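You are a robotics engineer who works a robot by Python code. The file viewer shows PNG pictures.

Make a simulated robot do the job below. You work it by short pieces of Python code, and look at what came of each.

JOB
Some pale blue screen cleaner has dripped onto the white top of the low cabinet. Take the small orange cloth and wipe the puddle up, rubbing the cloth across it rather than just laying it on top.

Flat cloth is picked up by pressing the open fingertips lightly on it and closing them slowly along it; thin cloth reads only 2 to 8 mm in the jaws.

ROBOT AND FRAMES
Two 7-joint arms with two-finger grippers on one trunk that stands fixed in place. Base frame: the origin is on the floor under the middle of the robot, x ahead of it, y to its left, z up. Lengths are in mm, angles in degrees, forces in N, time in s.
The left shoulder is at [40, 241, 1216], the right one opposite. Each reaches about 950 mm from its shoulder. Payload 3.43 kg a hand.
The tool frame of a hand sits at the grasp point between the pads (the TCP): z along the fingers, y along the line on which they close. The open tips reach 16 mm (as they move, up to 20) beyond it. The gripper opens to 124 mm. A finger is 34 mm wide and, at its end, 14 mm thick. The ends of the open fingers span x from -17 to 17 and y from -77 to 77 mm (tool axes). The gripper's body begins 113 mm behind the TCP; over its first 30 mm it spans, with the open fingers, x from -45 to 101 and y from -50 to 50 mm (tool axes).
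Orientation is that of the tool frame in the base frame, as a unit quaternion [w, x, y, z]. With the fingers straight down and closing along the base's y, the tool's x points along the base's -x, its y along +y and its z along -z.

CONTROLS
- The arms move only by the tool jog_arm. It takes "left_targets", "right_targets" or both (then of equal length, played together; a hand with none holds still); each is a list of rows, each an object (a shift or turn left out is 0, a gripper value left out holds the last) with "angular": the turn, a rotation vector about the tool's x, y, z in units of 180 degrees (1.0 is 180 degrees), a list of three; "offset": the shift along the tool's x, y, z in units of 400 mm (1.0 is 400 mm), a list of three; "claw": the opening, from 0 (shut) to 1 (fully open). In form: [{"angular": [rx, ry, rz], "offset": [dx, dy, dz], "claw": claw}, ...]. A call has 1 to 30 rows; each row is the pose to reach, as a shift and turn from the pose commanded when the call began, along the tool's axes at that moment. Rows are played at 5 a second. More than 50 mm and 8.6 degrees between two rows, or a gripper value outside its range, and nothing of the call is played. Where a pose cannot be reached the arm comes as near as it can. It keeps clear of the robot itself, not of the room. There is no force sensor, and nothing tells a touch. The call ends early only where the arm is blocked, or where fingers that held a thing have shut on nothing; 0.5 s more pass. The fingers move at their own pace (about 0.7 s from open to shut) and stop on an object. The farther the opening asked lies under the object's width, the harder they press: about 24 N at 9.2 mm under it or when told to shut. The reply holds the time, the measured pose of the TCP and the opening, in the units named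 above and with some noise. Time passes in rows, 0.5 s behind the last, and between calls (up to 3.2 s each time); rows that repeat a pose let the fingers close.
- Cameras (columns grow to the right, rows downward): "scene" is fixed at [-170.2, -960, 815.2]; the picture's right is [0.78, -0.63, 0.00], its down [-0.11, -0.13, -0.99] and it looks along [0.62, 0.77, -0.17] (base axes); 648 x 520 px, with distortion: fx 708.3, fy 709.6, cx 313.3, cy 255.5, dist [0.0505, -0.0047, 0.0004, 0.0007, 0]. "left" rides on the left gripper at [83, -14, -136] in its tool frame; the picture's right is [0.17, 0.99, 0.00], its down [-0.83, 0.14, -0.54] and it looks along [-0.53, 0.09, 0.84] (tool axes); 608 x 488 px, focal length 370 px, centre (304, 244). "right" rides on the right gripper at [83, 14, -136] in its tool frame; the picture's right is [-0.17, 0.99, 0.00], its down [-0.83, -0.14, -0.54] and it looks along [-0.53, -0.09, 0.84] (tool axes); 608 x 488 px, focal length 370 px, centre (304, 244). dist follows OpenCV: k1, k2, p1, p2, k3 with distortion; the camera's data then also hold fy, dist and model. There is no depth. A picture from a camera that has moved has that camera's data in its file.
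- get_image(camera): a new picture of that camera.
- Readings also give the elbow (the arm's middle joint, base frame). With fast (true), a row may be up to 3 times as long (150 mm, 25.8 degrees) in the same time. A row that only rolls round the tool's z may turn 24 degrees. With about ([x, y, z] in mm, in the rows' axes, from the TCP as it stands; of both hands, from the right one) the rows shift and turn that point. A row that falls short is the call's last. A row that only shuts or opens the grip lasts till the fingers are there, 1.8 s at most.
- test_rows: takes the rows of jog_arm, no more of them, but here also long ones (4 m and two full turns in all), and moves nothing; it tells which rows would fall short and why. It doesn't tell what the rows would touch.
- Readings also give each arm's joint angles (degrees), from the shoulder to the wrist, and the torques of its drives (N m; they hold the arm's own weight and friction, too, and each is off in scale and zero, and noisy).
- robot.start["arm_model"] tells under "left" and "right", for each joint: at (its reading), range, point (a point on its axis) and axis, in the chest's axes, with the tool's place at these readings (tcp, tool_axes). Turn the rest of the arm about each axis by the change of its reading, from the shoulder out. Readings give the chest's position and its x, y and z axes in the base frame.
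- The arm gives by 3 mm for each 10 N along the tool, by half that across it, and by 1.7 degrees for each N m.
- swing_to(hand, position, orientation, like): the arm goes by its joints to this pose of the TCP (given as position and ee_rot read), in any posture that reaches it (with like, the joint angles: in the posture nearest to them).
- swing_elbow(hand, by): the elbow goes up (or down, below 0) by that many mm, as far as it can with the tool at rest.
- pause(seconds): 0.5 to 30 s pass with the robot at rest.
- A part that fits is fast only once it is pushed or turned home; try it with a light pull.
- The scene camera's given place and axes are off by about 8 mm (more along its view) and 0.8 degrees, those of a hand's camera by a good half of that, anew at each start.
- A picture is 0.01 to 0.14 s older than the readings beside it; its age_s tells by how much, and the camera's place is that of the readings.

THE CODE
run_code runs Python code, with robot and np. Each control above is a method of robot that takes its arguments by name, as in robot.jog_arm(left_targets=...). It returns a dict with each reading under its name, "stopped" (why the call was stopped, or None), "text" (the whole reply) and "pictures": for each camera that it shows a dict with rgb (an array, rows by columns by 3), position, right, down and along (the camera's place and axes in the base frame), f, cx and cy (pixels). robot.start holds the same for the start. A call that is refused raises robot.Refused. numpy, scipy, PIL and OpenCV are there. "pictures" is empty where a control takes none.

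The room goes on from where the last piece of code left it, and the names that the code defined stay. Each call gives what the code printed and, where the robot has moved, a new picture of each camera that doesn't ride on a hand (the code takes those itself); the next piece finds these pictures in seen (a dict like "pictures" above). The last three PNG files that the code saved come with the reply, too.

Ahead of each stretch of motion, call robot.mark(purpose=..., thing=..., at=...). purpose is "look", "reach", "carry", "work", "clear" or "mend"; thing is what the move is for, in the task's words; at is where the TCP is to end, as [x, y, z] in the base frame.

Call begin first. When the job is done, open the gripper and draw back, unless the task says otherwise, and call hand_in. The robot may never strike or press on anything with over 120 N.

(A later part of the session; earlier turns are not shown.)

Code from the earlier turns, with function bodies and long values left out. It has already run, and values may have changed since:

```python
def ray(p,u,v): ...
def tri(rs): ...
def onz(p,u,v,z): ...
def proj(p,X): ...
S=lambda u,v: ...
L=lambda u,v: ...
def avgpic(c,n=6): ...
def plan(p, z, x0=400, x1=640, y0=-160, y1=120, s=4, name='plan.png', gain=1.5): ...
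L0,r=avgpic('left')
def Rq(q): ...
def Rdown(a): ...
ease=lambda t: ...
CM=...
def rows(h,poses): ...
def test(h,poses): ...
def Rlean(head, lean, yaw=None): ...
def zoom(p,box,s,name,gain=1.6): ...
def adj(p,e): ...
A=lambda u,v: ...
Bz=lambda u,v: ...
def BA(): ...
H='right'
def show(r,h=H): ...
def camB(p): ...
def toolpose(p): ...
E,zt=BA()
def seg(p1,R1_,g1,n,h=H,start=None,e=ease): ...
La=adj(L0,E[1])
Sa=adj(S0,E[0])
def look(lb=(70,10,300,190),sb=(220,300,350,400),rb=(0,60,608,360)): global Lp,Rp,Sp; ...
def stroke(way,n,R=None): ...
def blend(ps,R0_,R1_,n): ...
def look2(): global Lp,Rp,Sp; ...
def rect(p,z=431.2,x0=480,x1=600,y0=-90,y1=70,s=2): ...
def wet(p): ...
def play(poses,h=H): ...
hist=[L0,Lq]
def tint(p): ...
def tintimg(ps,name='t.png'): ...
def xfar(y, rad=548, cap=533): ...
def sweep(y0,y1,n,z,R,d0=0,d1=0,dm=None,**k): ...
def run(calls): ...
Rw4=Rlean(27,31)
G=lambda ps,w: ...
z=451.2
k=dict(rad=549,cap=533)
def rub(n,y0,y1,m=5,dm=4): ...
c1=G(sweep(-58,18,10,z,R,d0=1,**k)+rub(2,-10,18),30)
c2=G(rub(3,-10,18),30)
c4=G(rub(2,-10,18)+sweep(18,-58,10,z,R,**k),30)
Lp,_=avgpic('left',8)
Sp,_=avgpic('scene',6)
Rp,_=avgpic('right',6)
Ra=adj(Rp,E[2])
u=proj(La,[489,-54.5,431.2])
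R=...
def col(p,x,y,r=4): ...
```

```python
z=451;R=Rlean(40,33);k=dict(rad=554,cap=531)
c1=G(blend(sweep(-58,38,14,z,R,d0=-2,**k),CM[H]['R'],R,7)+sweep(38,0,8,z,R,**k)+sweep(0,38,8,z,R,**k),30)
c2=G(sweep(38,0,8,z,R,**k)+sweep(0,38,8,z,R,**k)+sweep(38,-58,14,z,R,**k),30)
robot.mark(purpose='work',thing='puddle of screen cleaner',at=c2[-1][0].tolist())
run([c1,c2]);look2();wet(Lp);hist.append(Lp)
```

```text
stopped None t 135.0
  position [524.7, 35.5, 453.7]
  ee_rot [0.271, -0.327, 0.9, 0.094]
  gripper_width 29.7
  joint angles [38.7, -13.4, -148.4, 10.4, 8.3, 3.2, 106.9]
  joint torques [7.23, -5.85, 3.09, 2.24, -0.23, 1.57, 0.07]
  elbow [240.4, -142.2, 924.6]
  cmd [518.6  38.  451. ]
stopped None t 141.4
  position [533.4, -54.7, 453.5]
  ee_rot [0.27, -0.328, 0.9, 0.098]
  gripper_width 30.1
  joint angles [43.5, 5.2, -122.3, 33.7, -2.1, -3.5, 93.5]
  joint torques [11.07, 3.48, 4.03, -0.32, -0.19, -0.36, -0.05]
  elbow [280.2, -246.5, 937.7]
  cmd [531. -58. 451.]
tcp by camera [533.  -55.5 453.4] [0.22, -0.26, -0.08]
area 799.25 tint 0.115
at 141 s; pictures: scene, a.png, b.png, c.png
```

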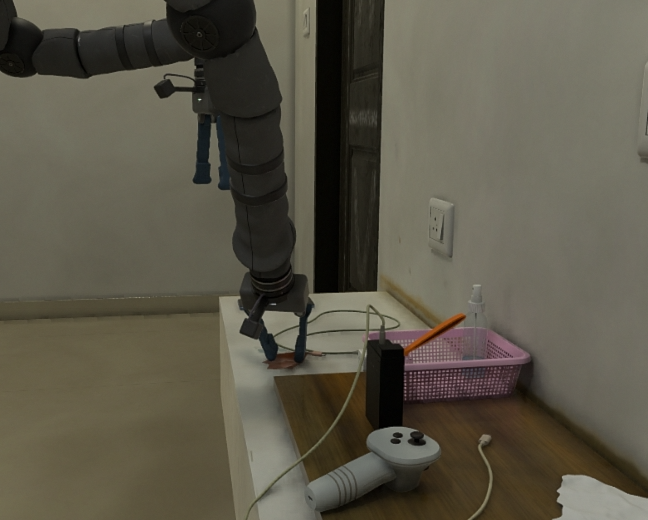

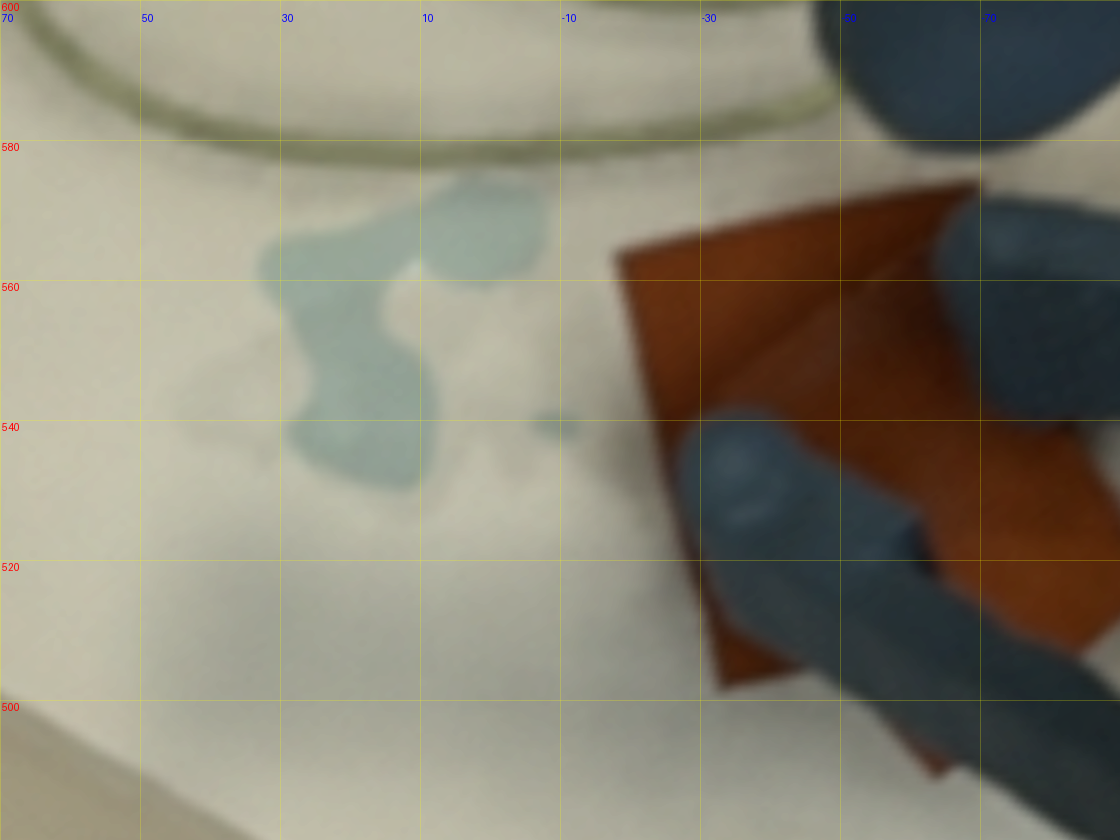

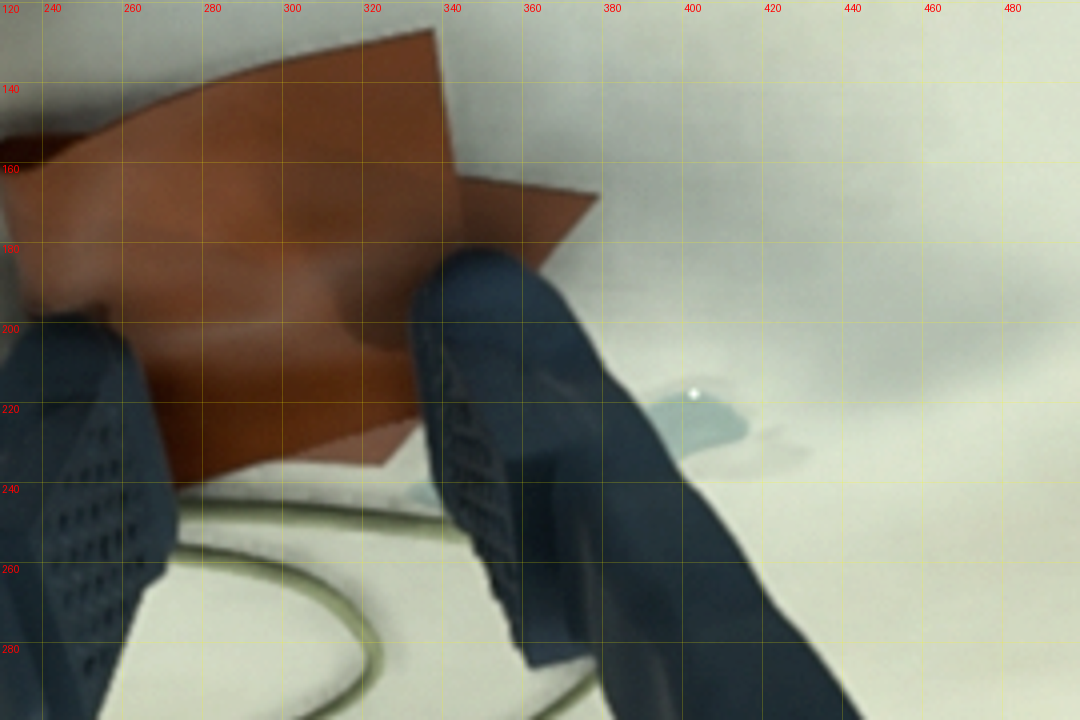

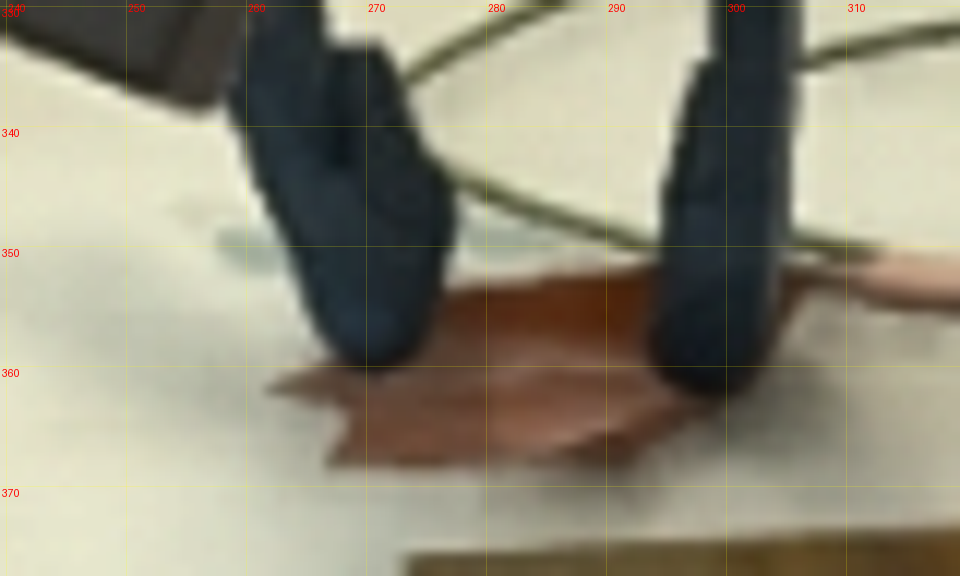

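```python
r=robot.pause(seconds=15)
look2();wet(Lp);hist.append(Lp)
print([l for l in r['text'].split('\n') if 'allow' in l])
```

```text
tcp by camera [532.9 -55.8 453.4] [0.23, -0.25, -0.07]
area 781.25 tint 0.116
[]
at 156 s; pictures: scene, a.png, b.png, c.png
```

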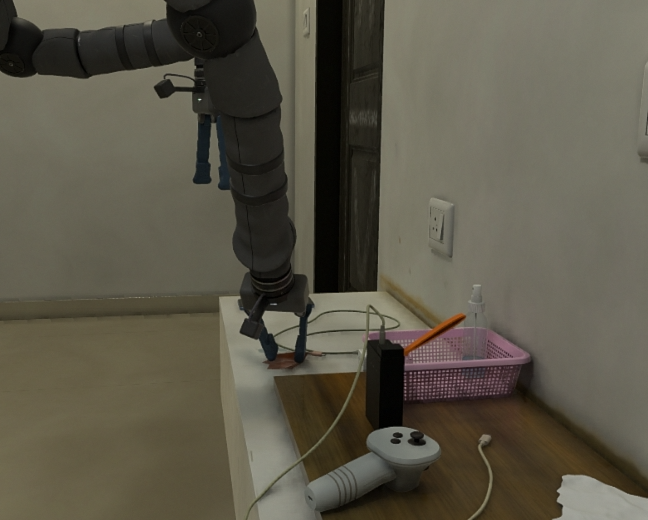

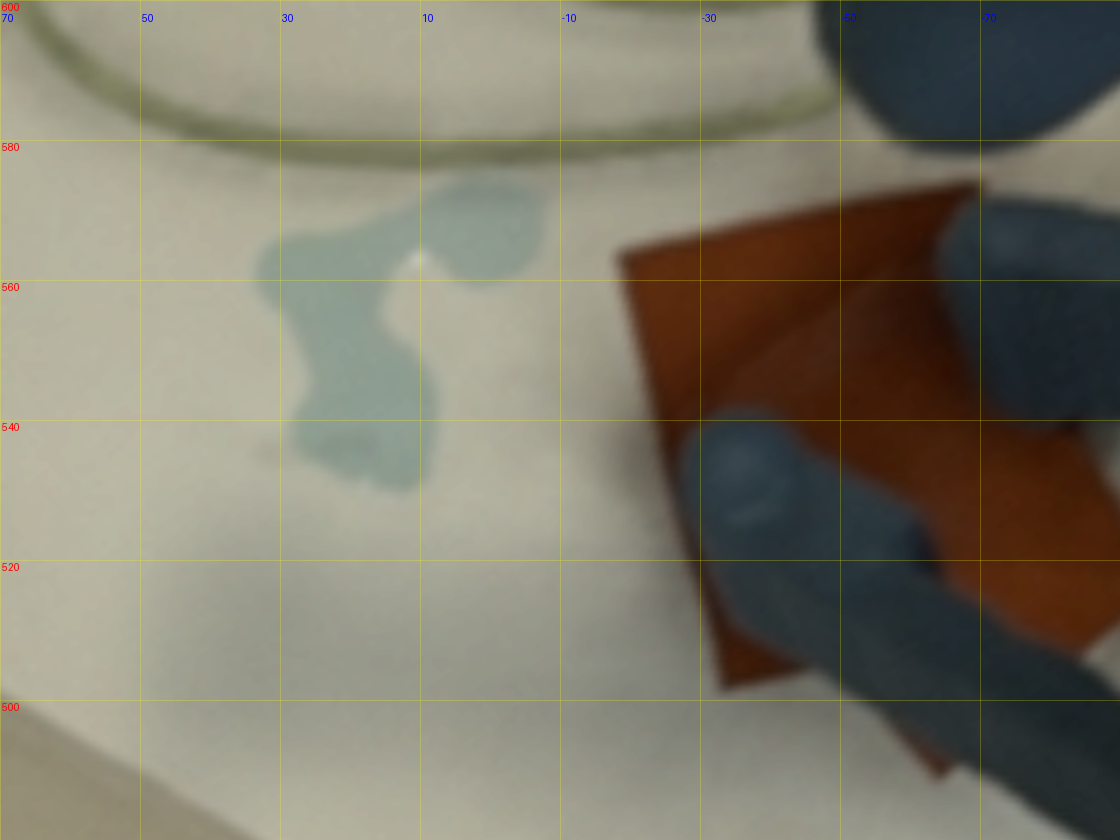

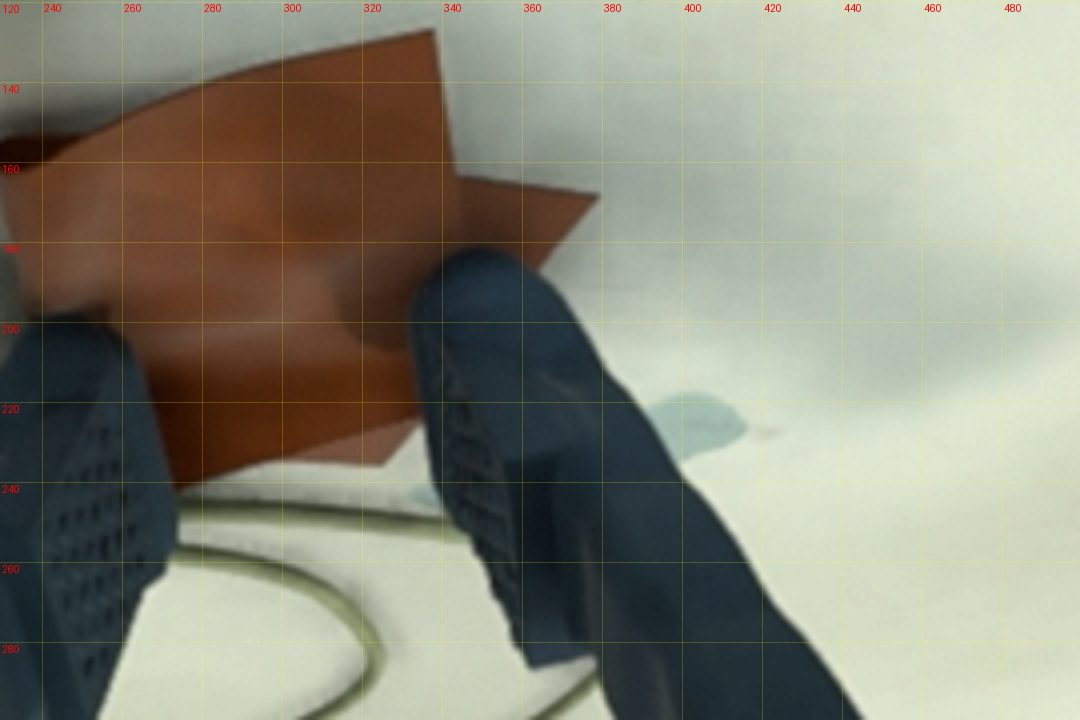

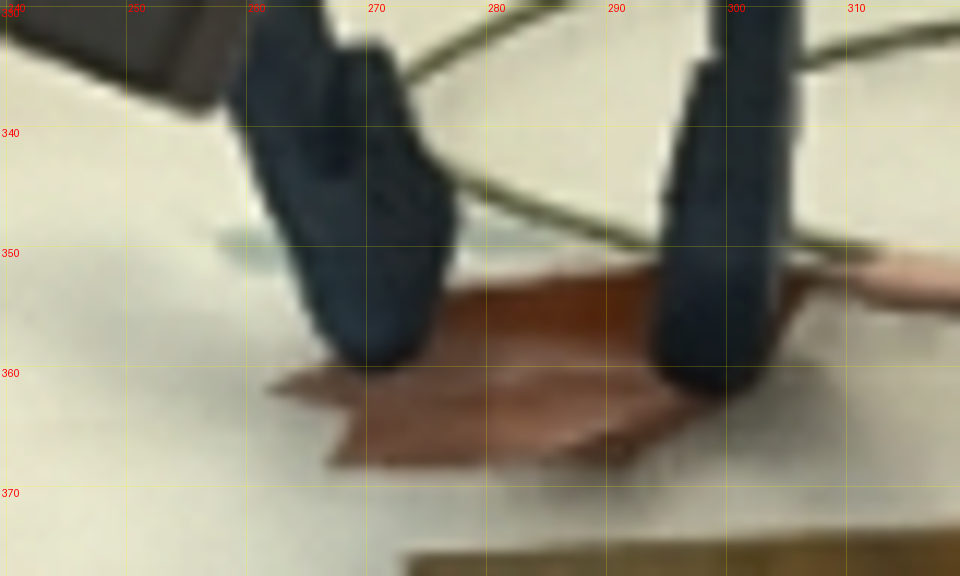

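```python
z=452.2;R=Rlean(38,33);k=dict(rad=551.5,cap=531)
c1=G(blend(sweep(-58,0,12,z,R,**k),CM[H]['R'],R,7)+sweep(0,18,18,z,R,**k),30)
c2=G(sweep(18,38,30,z,R,**k),30)
c3=G(sweep(38,18,30,z,R,**k),30)
c4=G(sweep(18,-58,30,z,R,**k),30)
robot.mark(purpose='work',thing='puddle of screen cleaner',at=c4[-1][0].tolist())
if run([c1,c2]):
    Lm,_=avgpic('left',2);Sm,_=avgpic('scene',2)
    run([c3,c4])
look2();wet(Lp);hist.append(Lp)
zoom(Sm,(220,320,300,368),12,'c.png',1.6)
```

```text
stopped None t 162.5
  position [529.4, 16.4, 454.1]
  ee_rot [0.27, -0.314, 0.906, 0.091]
  gripper_width 30.1
  joint angles [42.4, -7.8, -138.0, 21.5, 12.3, -3.2, 97.7]
  joint torques [12.76, -3.37, 4.29, 1.22, -0.13, 0.55, 0.04]
  elbow [264.2, -170.8, 930.4]
  cmd [526.7  18.  452.2]
stopped None t 168.8
  position [519.9, 37.6, 453.5]
  ee_rot [0.27, -0.314, 0.906, 0.092]
  gripper_width 30.1
  joint angles [42.1, -9.8, -140.1, 21.8, 15.1, -5.4, 98.3]
  joint torques [12.84, -3.69, 4.9, 0.61, -0.28, 0.53, -0.02]
  elbow [262.4, -158.4, 936.6]
  cmd [515.7  38.  452.2]
stopped None t 175.2
  position [528.3, 20.8, 453.4]
  ee_rot [0.27, -0.313, 0.906, 0.094]
  gripper_width 30.1
  joint angles [41.9, -8.7, -139.0, 19.9, 14.0, -2.3, 96.6]
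  joint torques [11.75, 0.54, 2.66, -1.62, -0.2, -0.42, -0.03]
  elbow [263.2, -164.9, 933.9]
  cmd [526.7  18.  452.2]
stopped None t 181.4
  position [531.3, -56.7, 453.3]
  ee_rot [0.27, -0.313, 0.906, 0.093]
  gripper_width 30.1
  joint angles [43.5, 5.7, -121.4, 35.1, 3.1, -5.8, 90.0]
  joint torques [14.23, 1.11, 5.86, 0.49, -0.34, -0.19, -0.08]
  elbow [280.6, -251.7, 940.2]
  cmd [531.  -58.  452.2]
tcp by camera [532.4 -56.8 454. ] [0.03, -0.21, 0.13]
area 578.0 tint 0.101
at 181 s; pictures: scene, a.png, b.png, c.png
```

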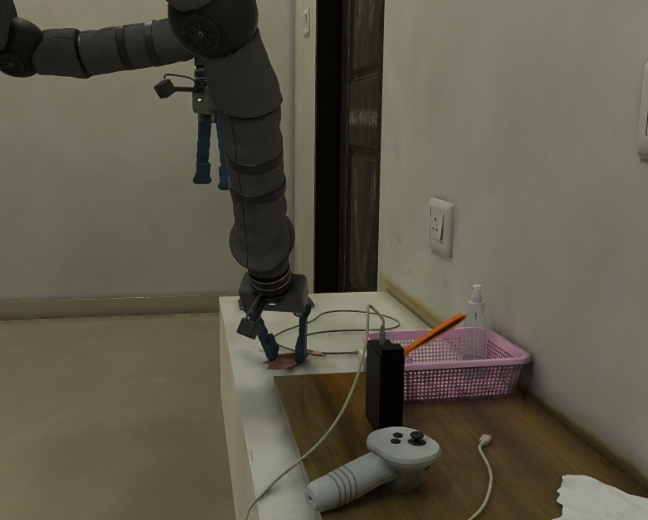

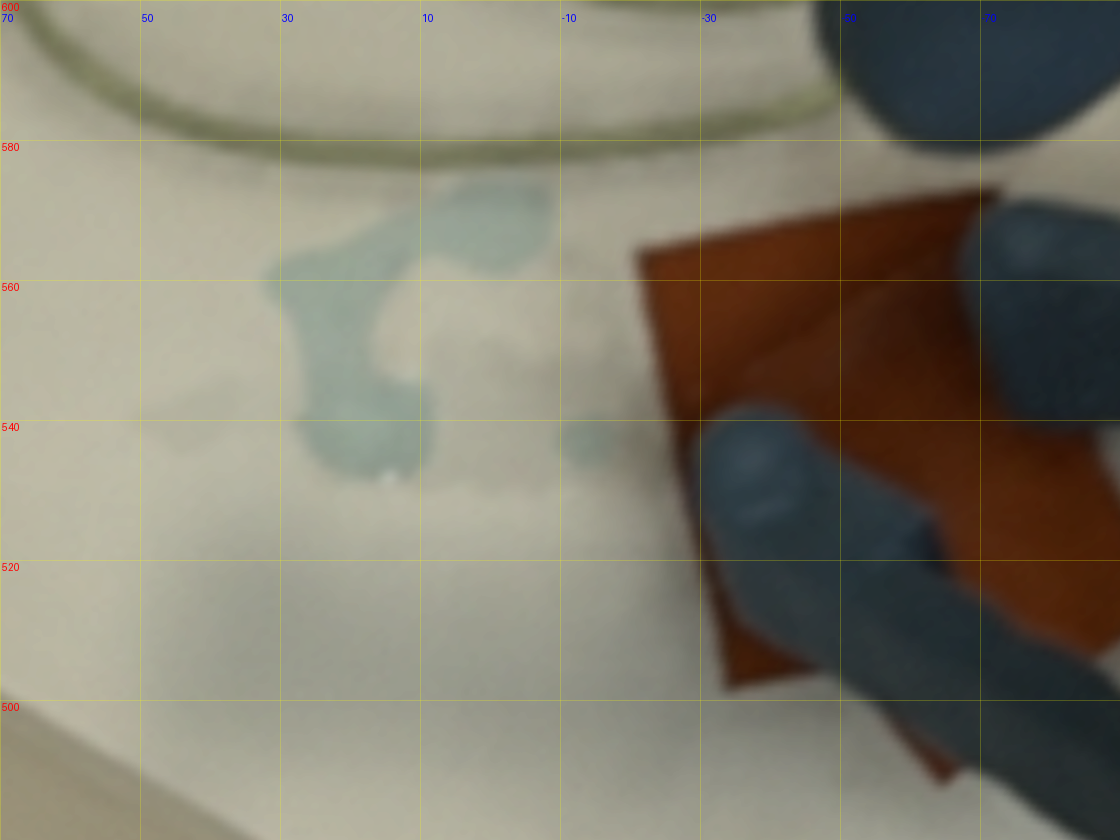

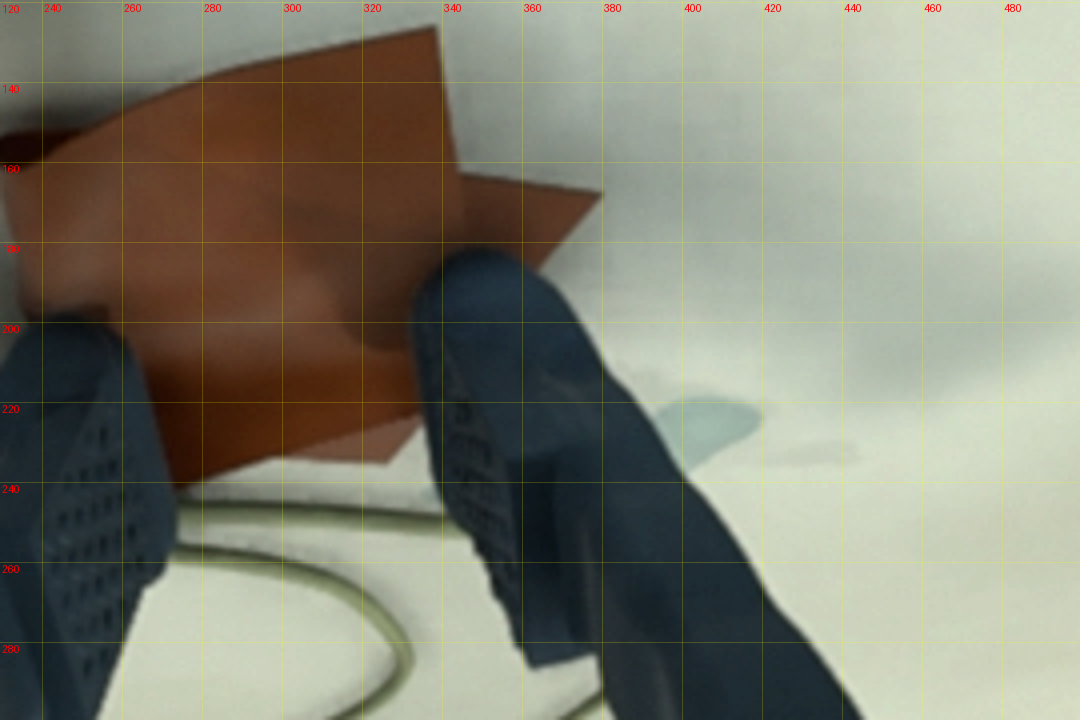

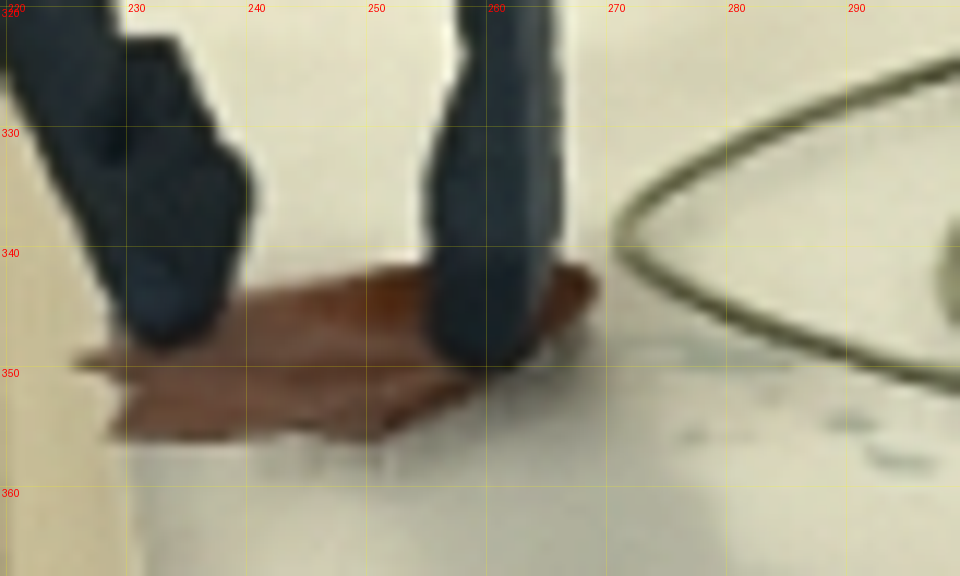

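```python
z=452.4;R=Rlean(29,33);k=dict(rad=552,cap=534)
c1=G(blend(sweep(-58,18,30,z,R,d0=3,**k),CM[H]['R'],R,14),30)
c2=G(sweep(18,2,15,z,R,**k)+sweep(2,18,15,z,R,**k),30)
c4=G(sweep(18,-58,30,z,R,**k),30)
robot.mark(purpose='work',thing='puddle of screen cleaner',at=c4[-1][0].tolist())
if run([c1,c2,c2,c2]):
    Lm,_=avgpic('left',2);Sm,_=avgpic('scene',2)
    run([c4])
look2();wet(Lp);hist.append(Lp)
zoom(Sm,(230,325,320,375),12,'c.png',1.6)
```

```text
stopped None t 187.5
  position [531.5, 17.5, 454.0]
  ee_rot [0.276, -0.241, 0.928, 0.067]
  gripper_width 30.3
  joint angles [40.6, -7.6, -126.9, 22.7, 23.2, -12.6, 87.7]
  joint torques [12.3, -4.34, 4.97, 1.66, -0.17, 0.82, 0.11]
  elbow [260.0, -169.6, 930.8]
  cmd [527.4  18.  452.4]
stopped None t 193.7
  position [531.4, 17.8, 454.1]
  ee_rot [0.278, -0.239, 0.928, 0.066]
  gripper_width 30.3
  joint angles [40.3, -7.5, -125.4, 22.7, 22.9, -13.2, 87.0]
  joint torques [11.86, -4.39, 4.57, 1.43, -0.11, 0.77, 0.06]
  elbow [257.6, -165.1, 927.4]
  cmd [527.4  18.  452.4]
stopped None t 200.2
  position [530.8, 16.8, 453.3]
  ee_rot [0.278, -0.239, 0.928, 0.066]
  gripper_width 30.3
  joint angles [39.9, -7.8, -124.8, 21.7, 23.6, -12.7, 85.3]
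  joint torques [10.87, -3.82, 4.32, 1.37, -0.13, 0.75, 0.12]
  elbow [255.8, -166.6, 928.6]
  cmd [527.4  18.  452.4]
stopped None t 206.5
  position [531.1, 15.9, 454.9]
  ee_rot [0.277, -0.239, 0.928, 0.068]
  gripper_width 30.3
  joint angles [40.0, -7.1, -123.2, 22.9, 22.7, -13.3, 85.0]
  joint torques [12.61, -4.42, 4.5, 1.54, -0.12, 0.81, 0.0]
  elbow [259.0, -169.8, 930.5]
  cmd [527.4  18.  452.4]
stopped None t 212.7
  position [535.3, -56.5, 453.8]
  ee_rot [0.278, -0.239, 0.928, 0.069]
  gripper_width 30.1
  joint angles [41.1, 5.7, -113.8, 36.4, 11.3, -14.9, 86.6]
  joint torques [12.53, 2.04, 4.68, 0.26, -0.1, -0.1, 0.05]
  elbow [270.0, -250.1, 931.6]
  cmd [534.  -58.  452.4]
tcp by camera [534.6 -55.6 452.3] [-0.16, -0.32, -0.08]
area 379.0 tint 0.101
at 213 s; pictures: scene, a.png, b.png, c.png
```

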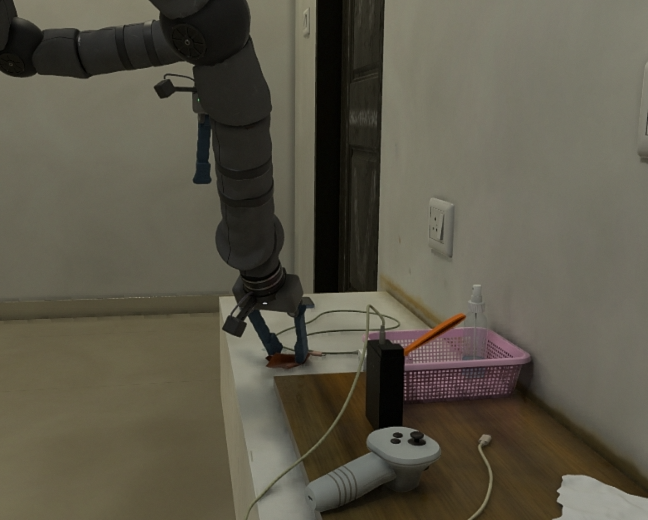

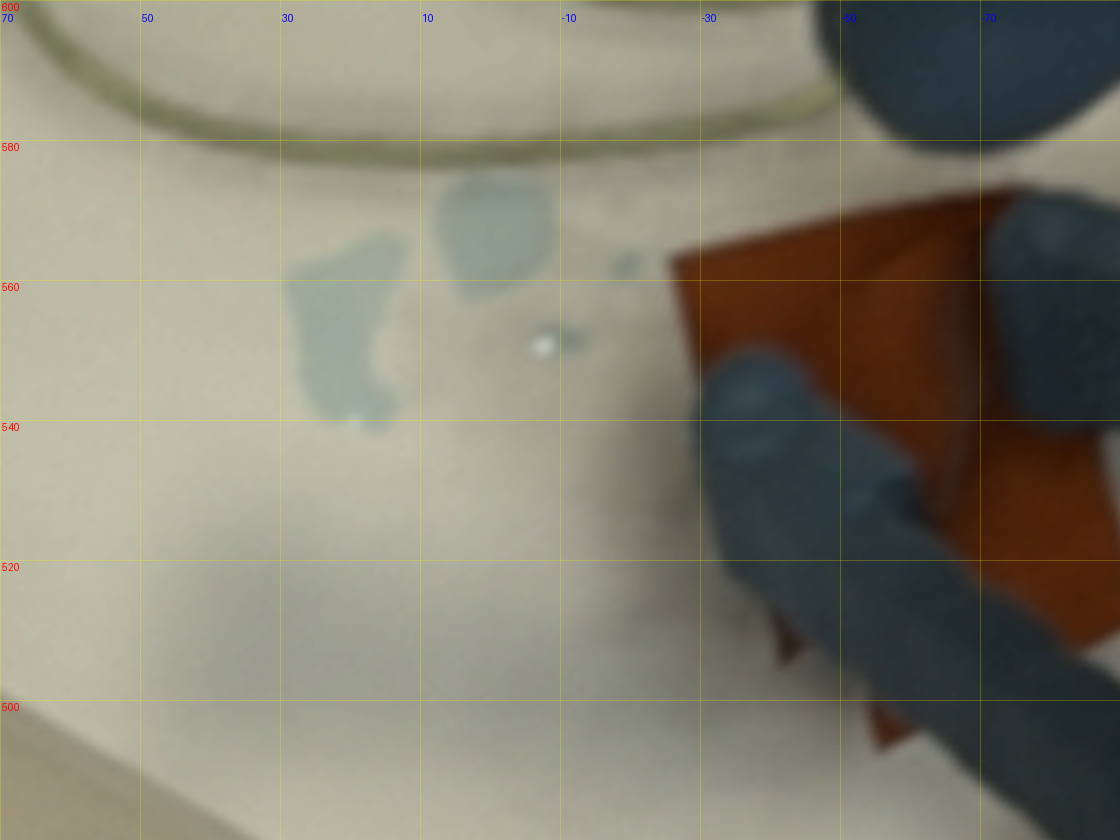

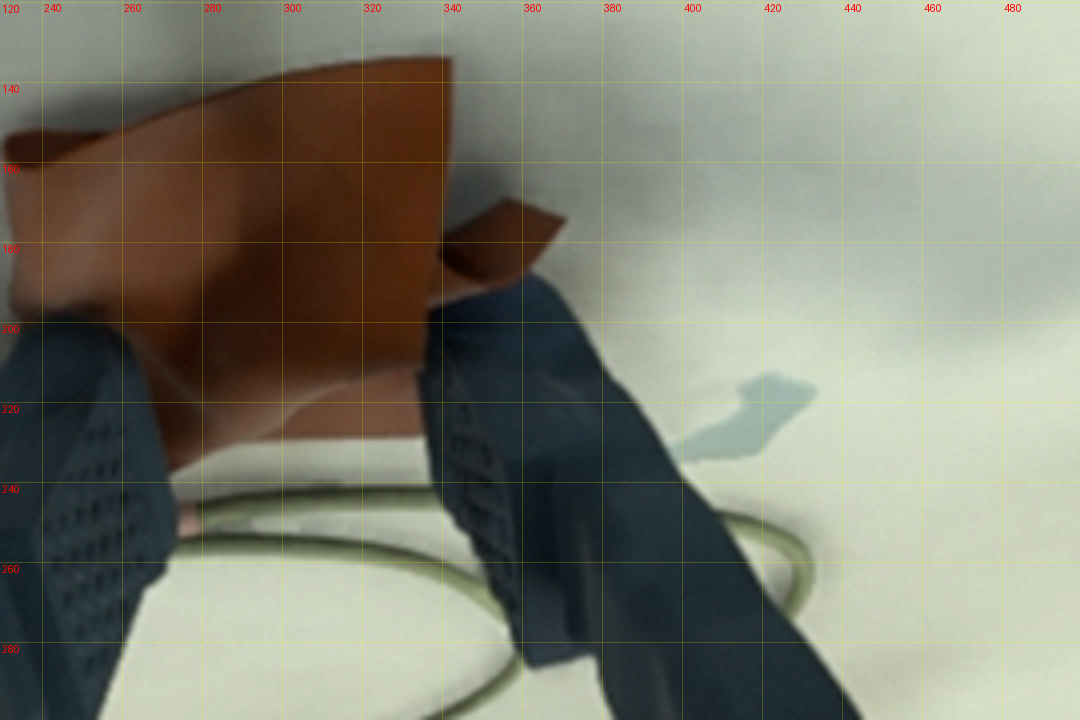

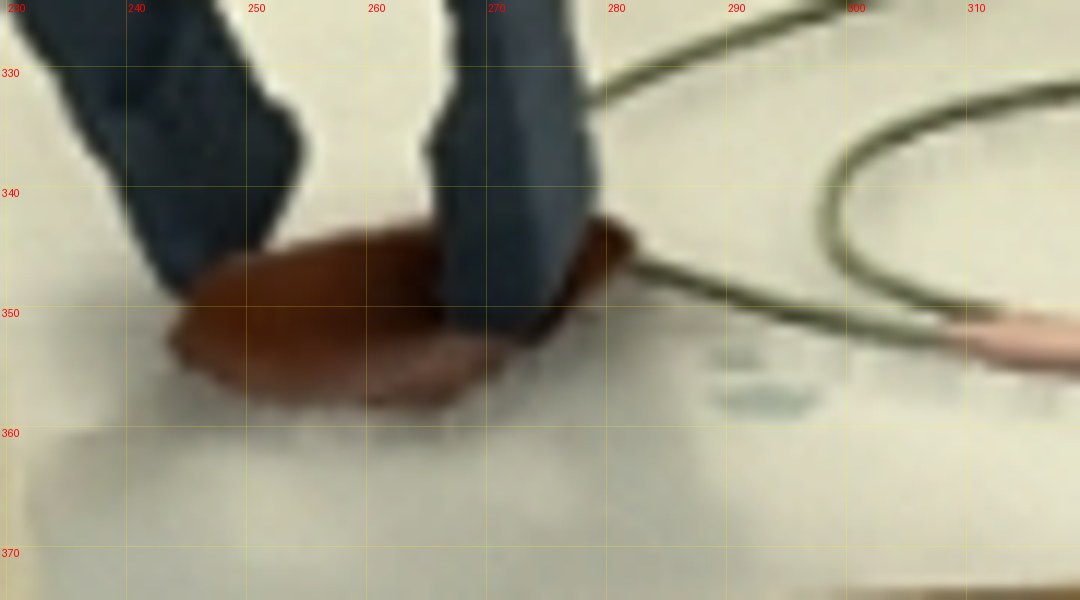

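```python
Lp,_=avgpic('left',6);Sp,_=avgpic('scene',6);Rp,_=avgpic('right',6)
zoom(Lp,(90,60,240,170),8,'a.png',2.0)
zoom(Rp,(190,110,450,270),5,'b.png',2.4)
zoom(Sp,(255,338,325,375),16,'c.png',2.2);wet(Lp);
```

```text
area 374.75 tint 0.101
at 213 s; pictures: a.png, b.png, c.png
```

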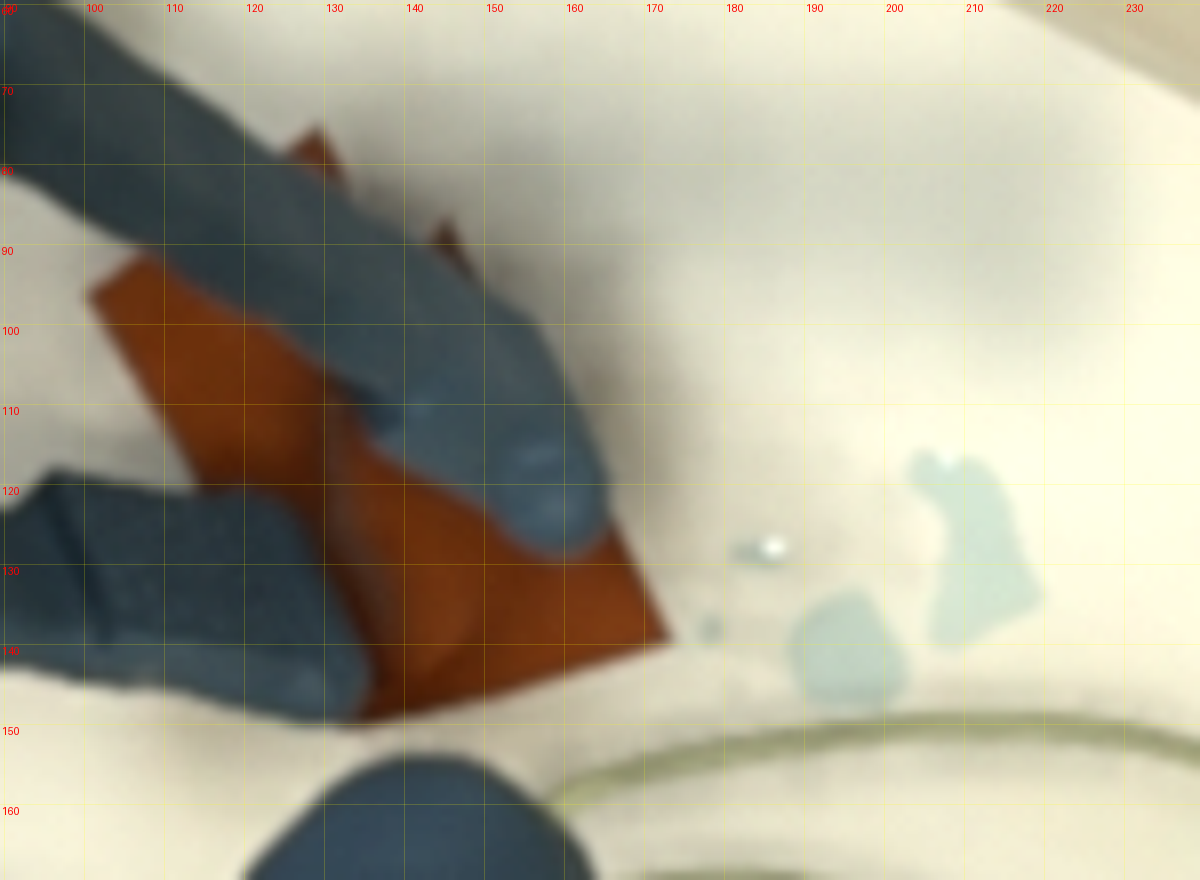

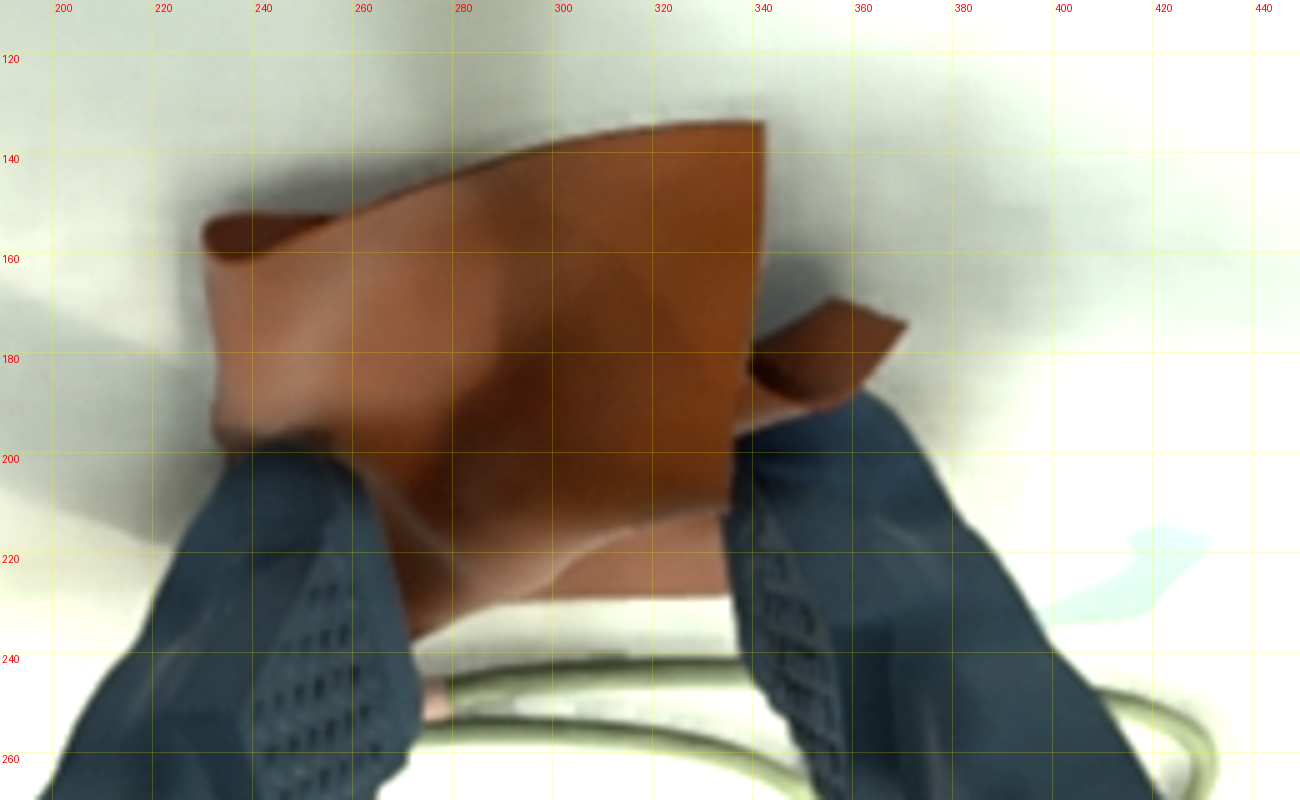

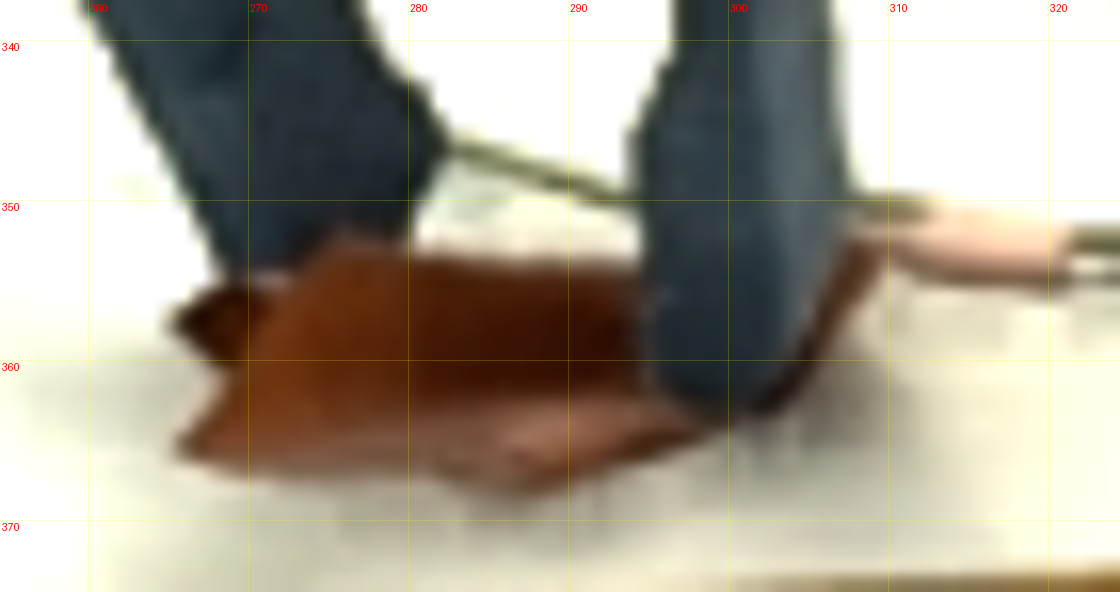

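```python
p1=[534,-58,472]
robot.mark(purpose='mend',thing='small orange cloth',at=p1)
run([seg(p1,CM[H]['R'],30/124,4)]);look2();wet(Lp)
zoom(Rp,(170,60,450,270),4,'b.png',2.0)
plan(adj(Lp,E[1]),431.2,x0=460,x1=600,y0=-120,y1=60,s=6,name='a.png')
```

```text
stopped None t 213.9
  position [537.3, -60.8, 471.3]
  ee_rot [0.276, -0.24, 0.928, 0.07]
  gripper_width 30.4
  joint angles [43.7, 9.7, -113.6, 45.4, 14.1, -20.1, 86.6]
  joint torques [16.41, 0.4, 6.95, 2.73, -0.26, 0.09, -0.05]
  elbow [284.5, -274.2, 942.6]
  cmd [534. -58. 472.]
tcp by camera [535.3 -60.  470.4] [-0.08, -0.06, -0.21]
area 376.25 tint 0.101
at 214 s; pictures: scene, c.png, b.png, a.png
```

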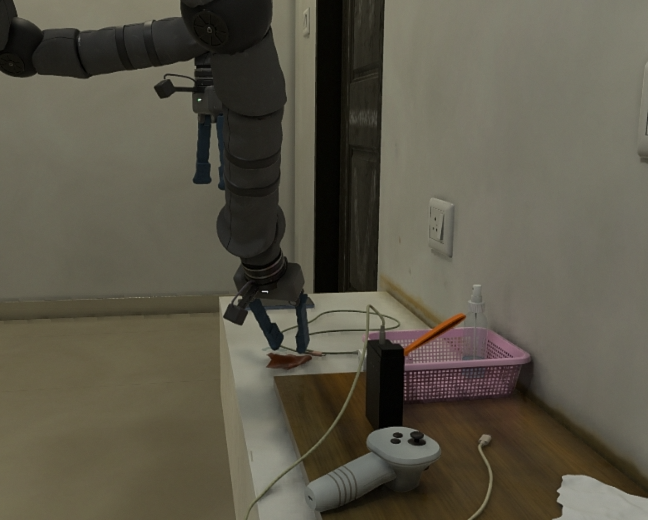

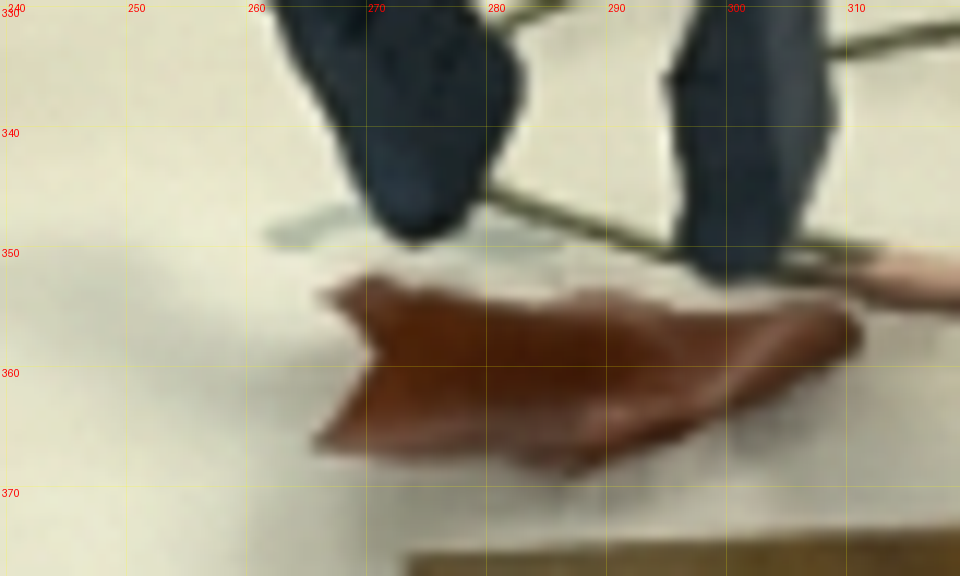

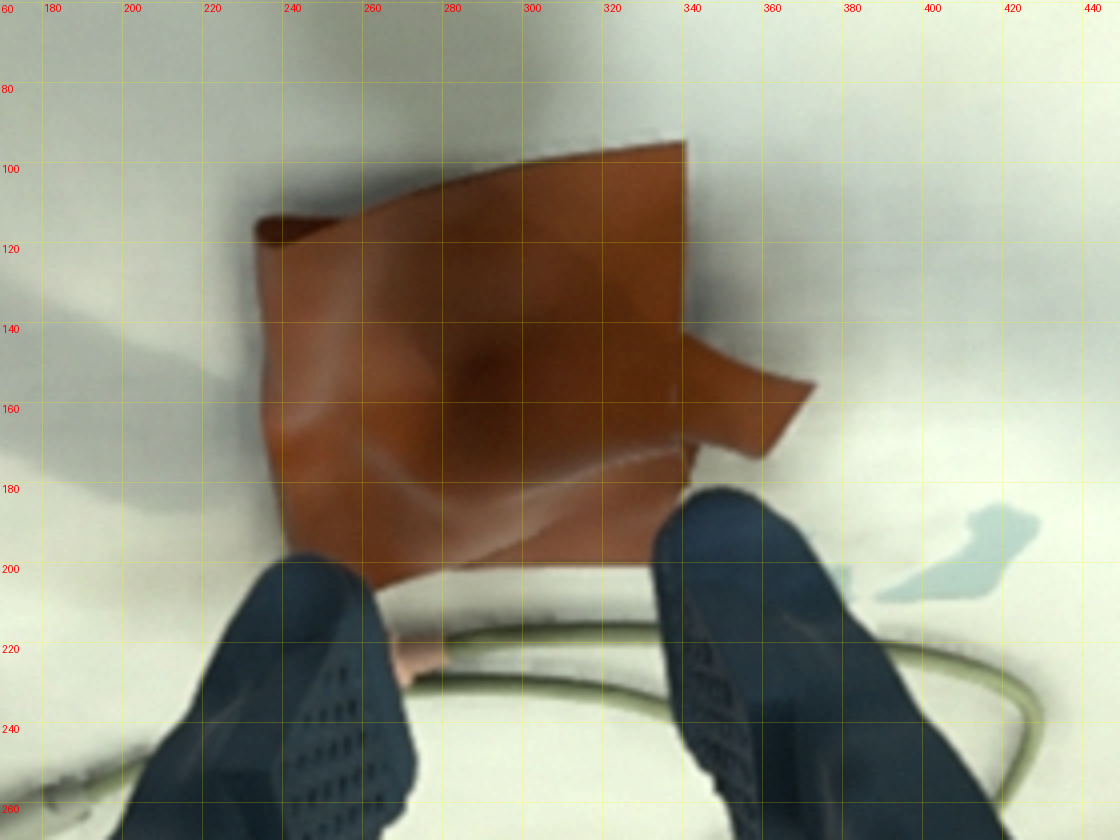

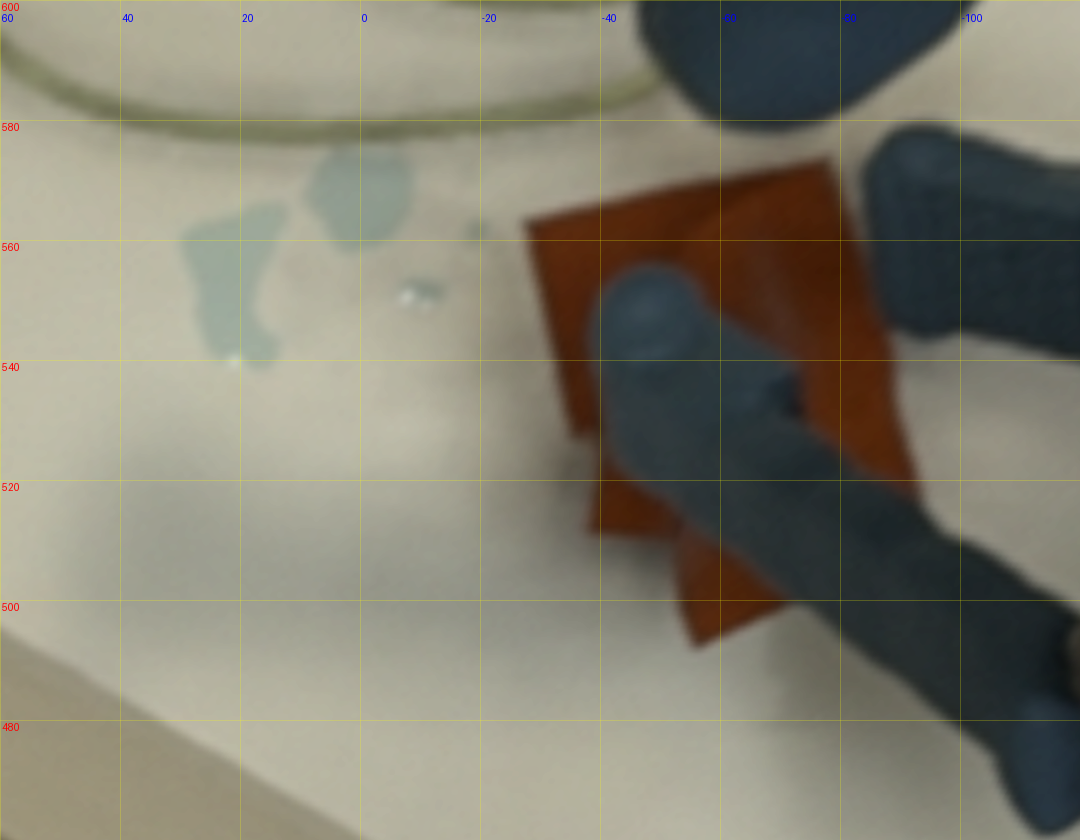

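```python
R=Rlean(27,33);w=22;z=451.3;k=dict(rad=552,cap=533.5)
p1=[532.5,-62,z]
robot.mark(purpose='mend',thing='small orange cloth',at=p1)
run([G(seg(p1,R,0,5),w)])
c1=G(sweep(-62,22,30,z,R,d0=1,**k),w)
robot.mark(purpose='work',thing='puddle of screen cleaner',at=c1[-1][0].tolist())
run([c1]);look2()
zoom(Sp,(225,325,315,375),12,'c.png',1.6)
```

```text
stopped None t 215.4
  position [535.6, -61.7, 454.1]
  ee_rot [0.276, -0.224, 0.932, 0.066]
  gripper_width 22.2
  joint angles [40.7, 6.5, -112.0, 37.4, 12.1, -16.4, 86.5]
  joint torques [14.08, 0.35, 5.17, 1.44, -0.12, -0.15, -0.02]
  elbow [268.3, -254.3, 929.0]
  cmd [532.5 -62.  451.3]
stopped None t 221.8
  position [530.4, 19.0, 453.1]
  ee_rot [0.277, -0.224, 0.932, 0.064]
  gripper_width 22.2
  joint angles [38.1, -7.5, -115.2, 21.6, 22.1, -14.9, 79.8]
  joint torques [9.94, -3.4, 4.45, 2.88, -0.1, 0.63, 0.02]
  elbow [251.8, -166.1, 925.2]
  cmd [525.3  22.  451.3]
tcp by camera [529.2  20.5 453.3] [-0.24, -0.18, -0.15]
at 222 s; pictures: scene, a.png, b.png, c.png
```

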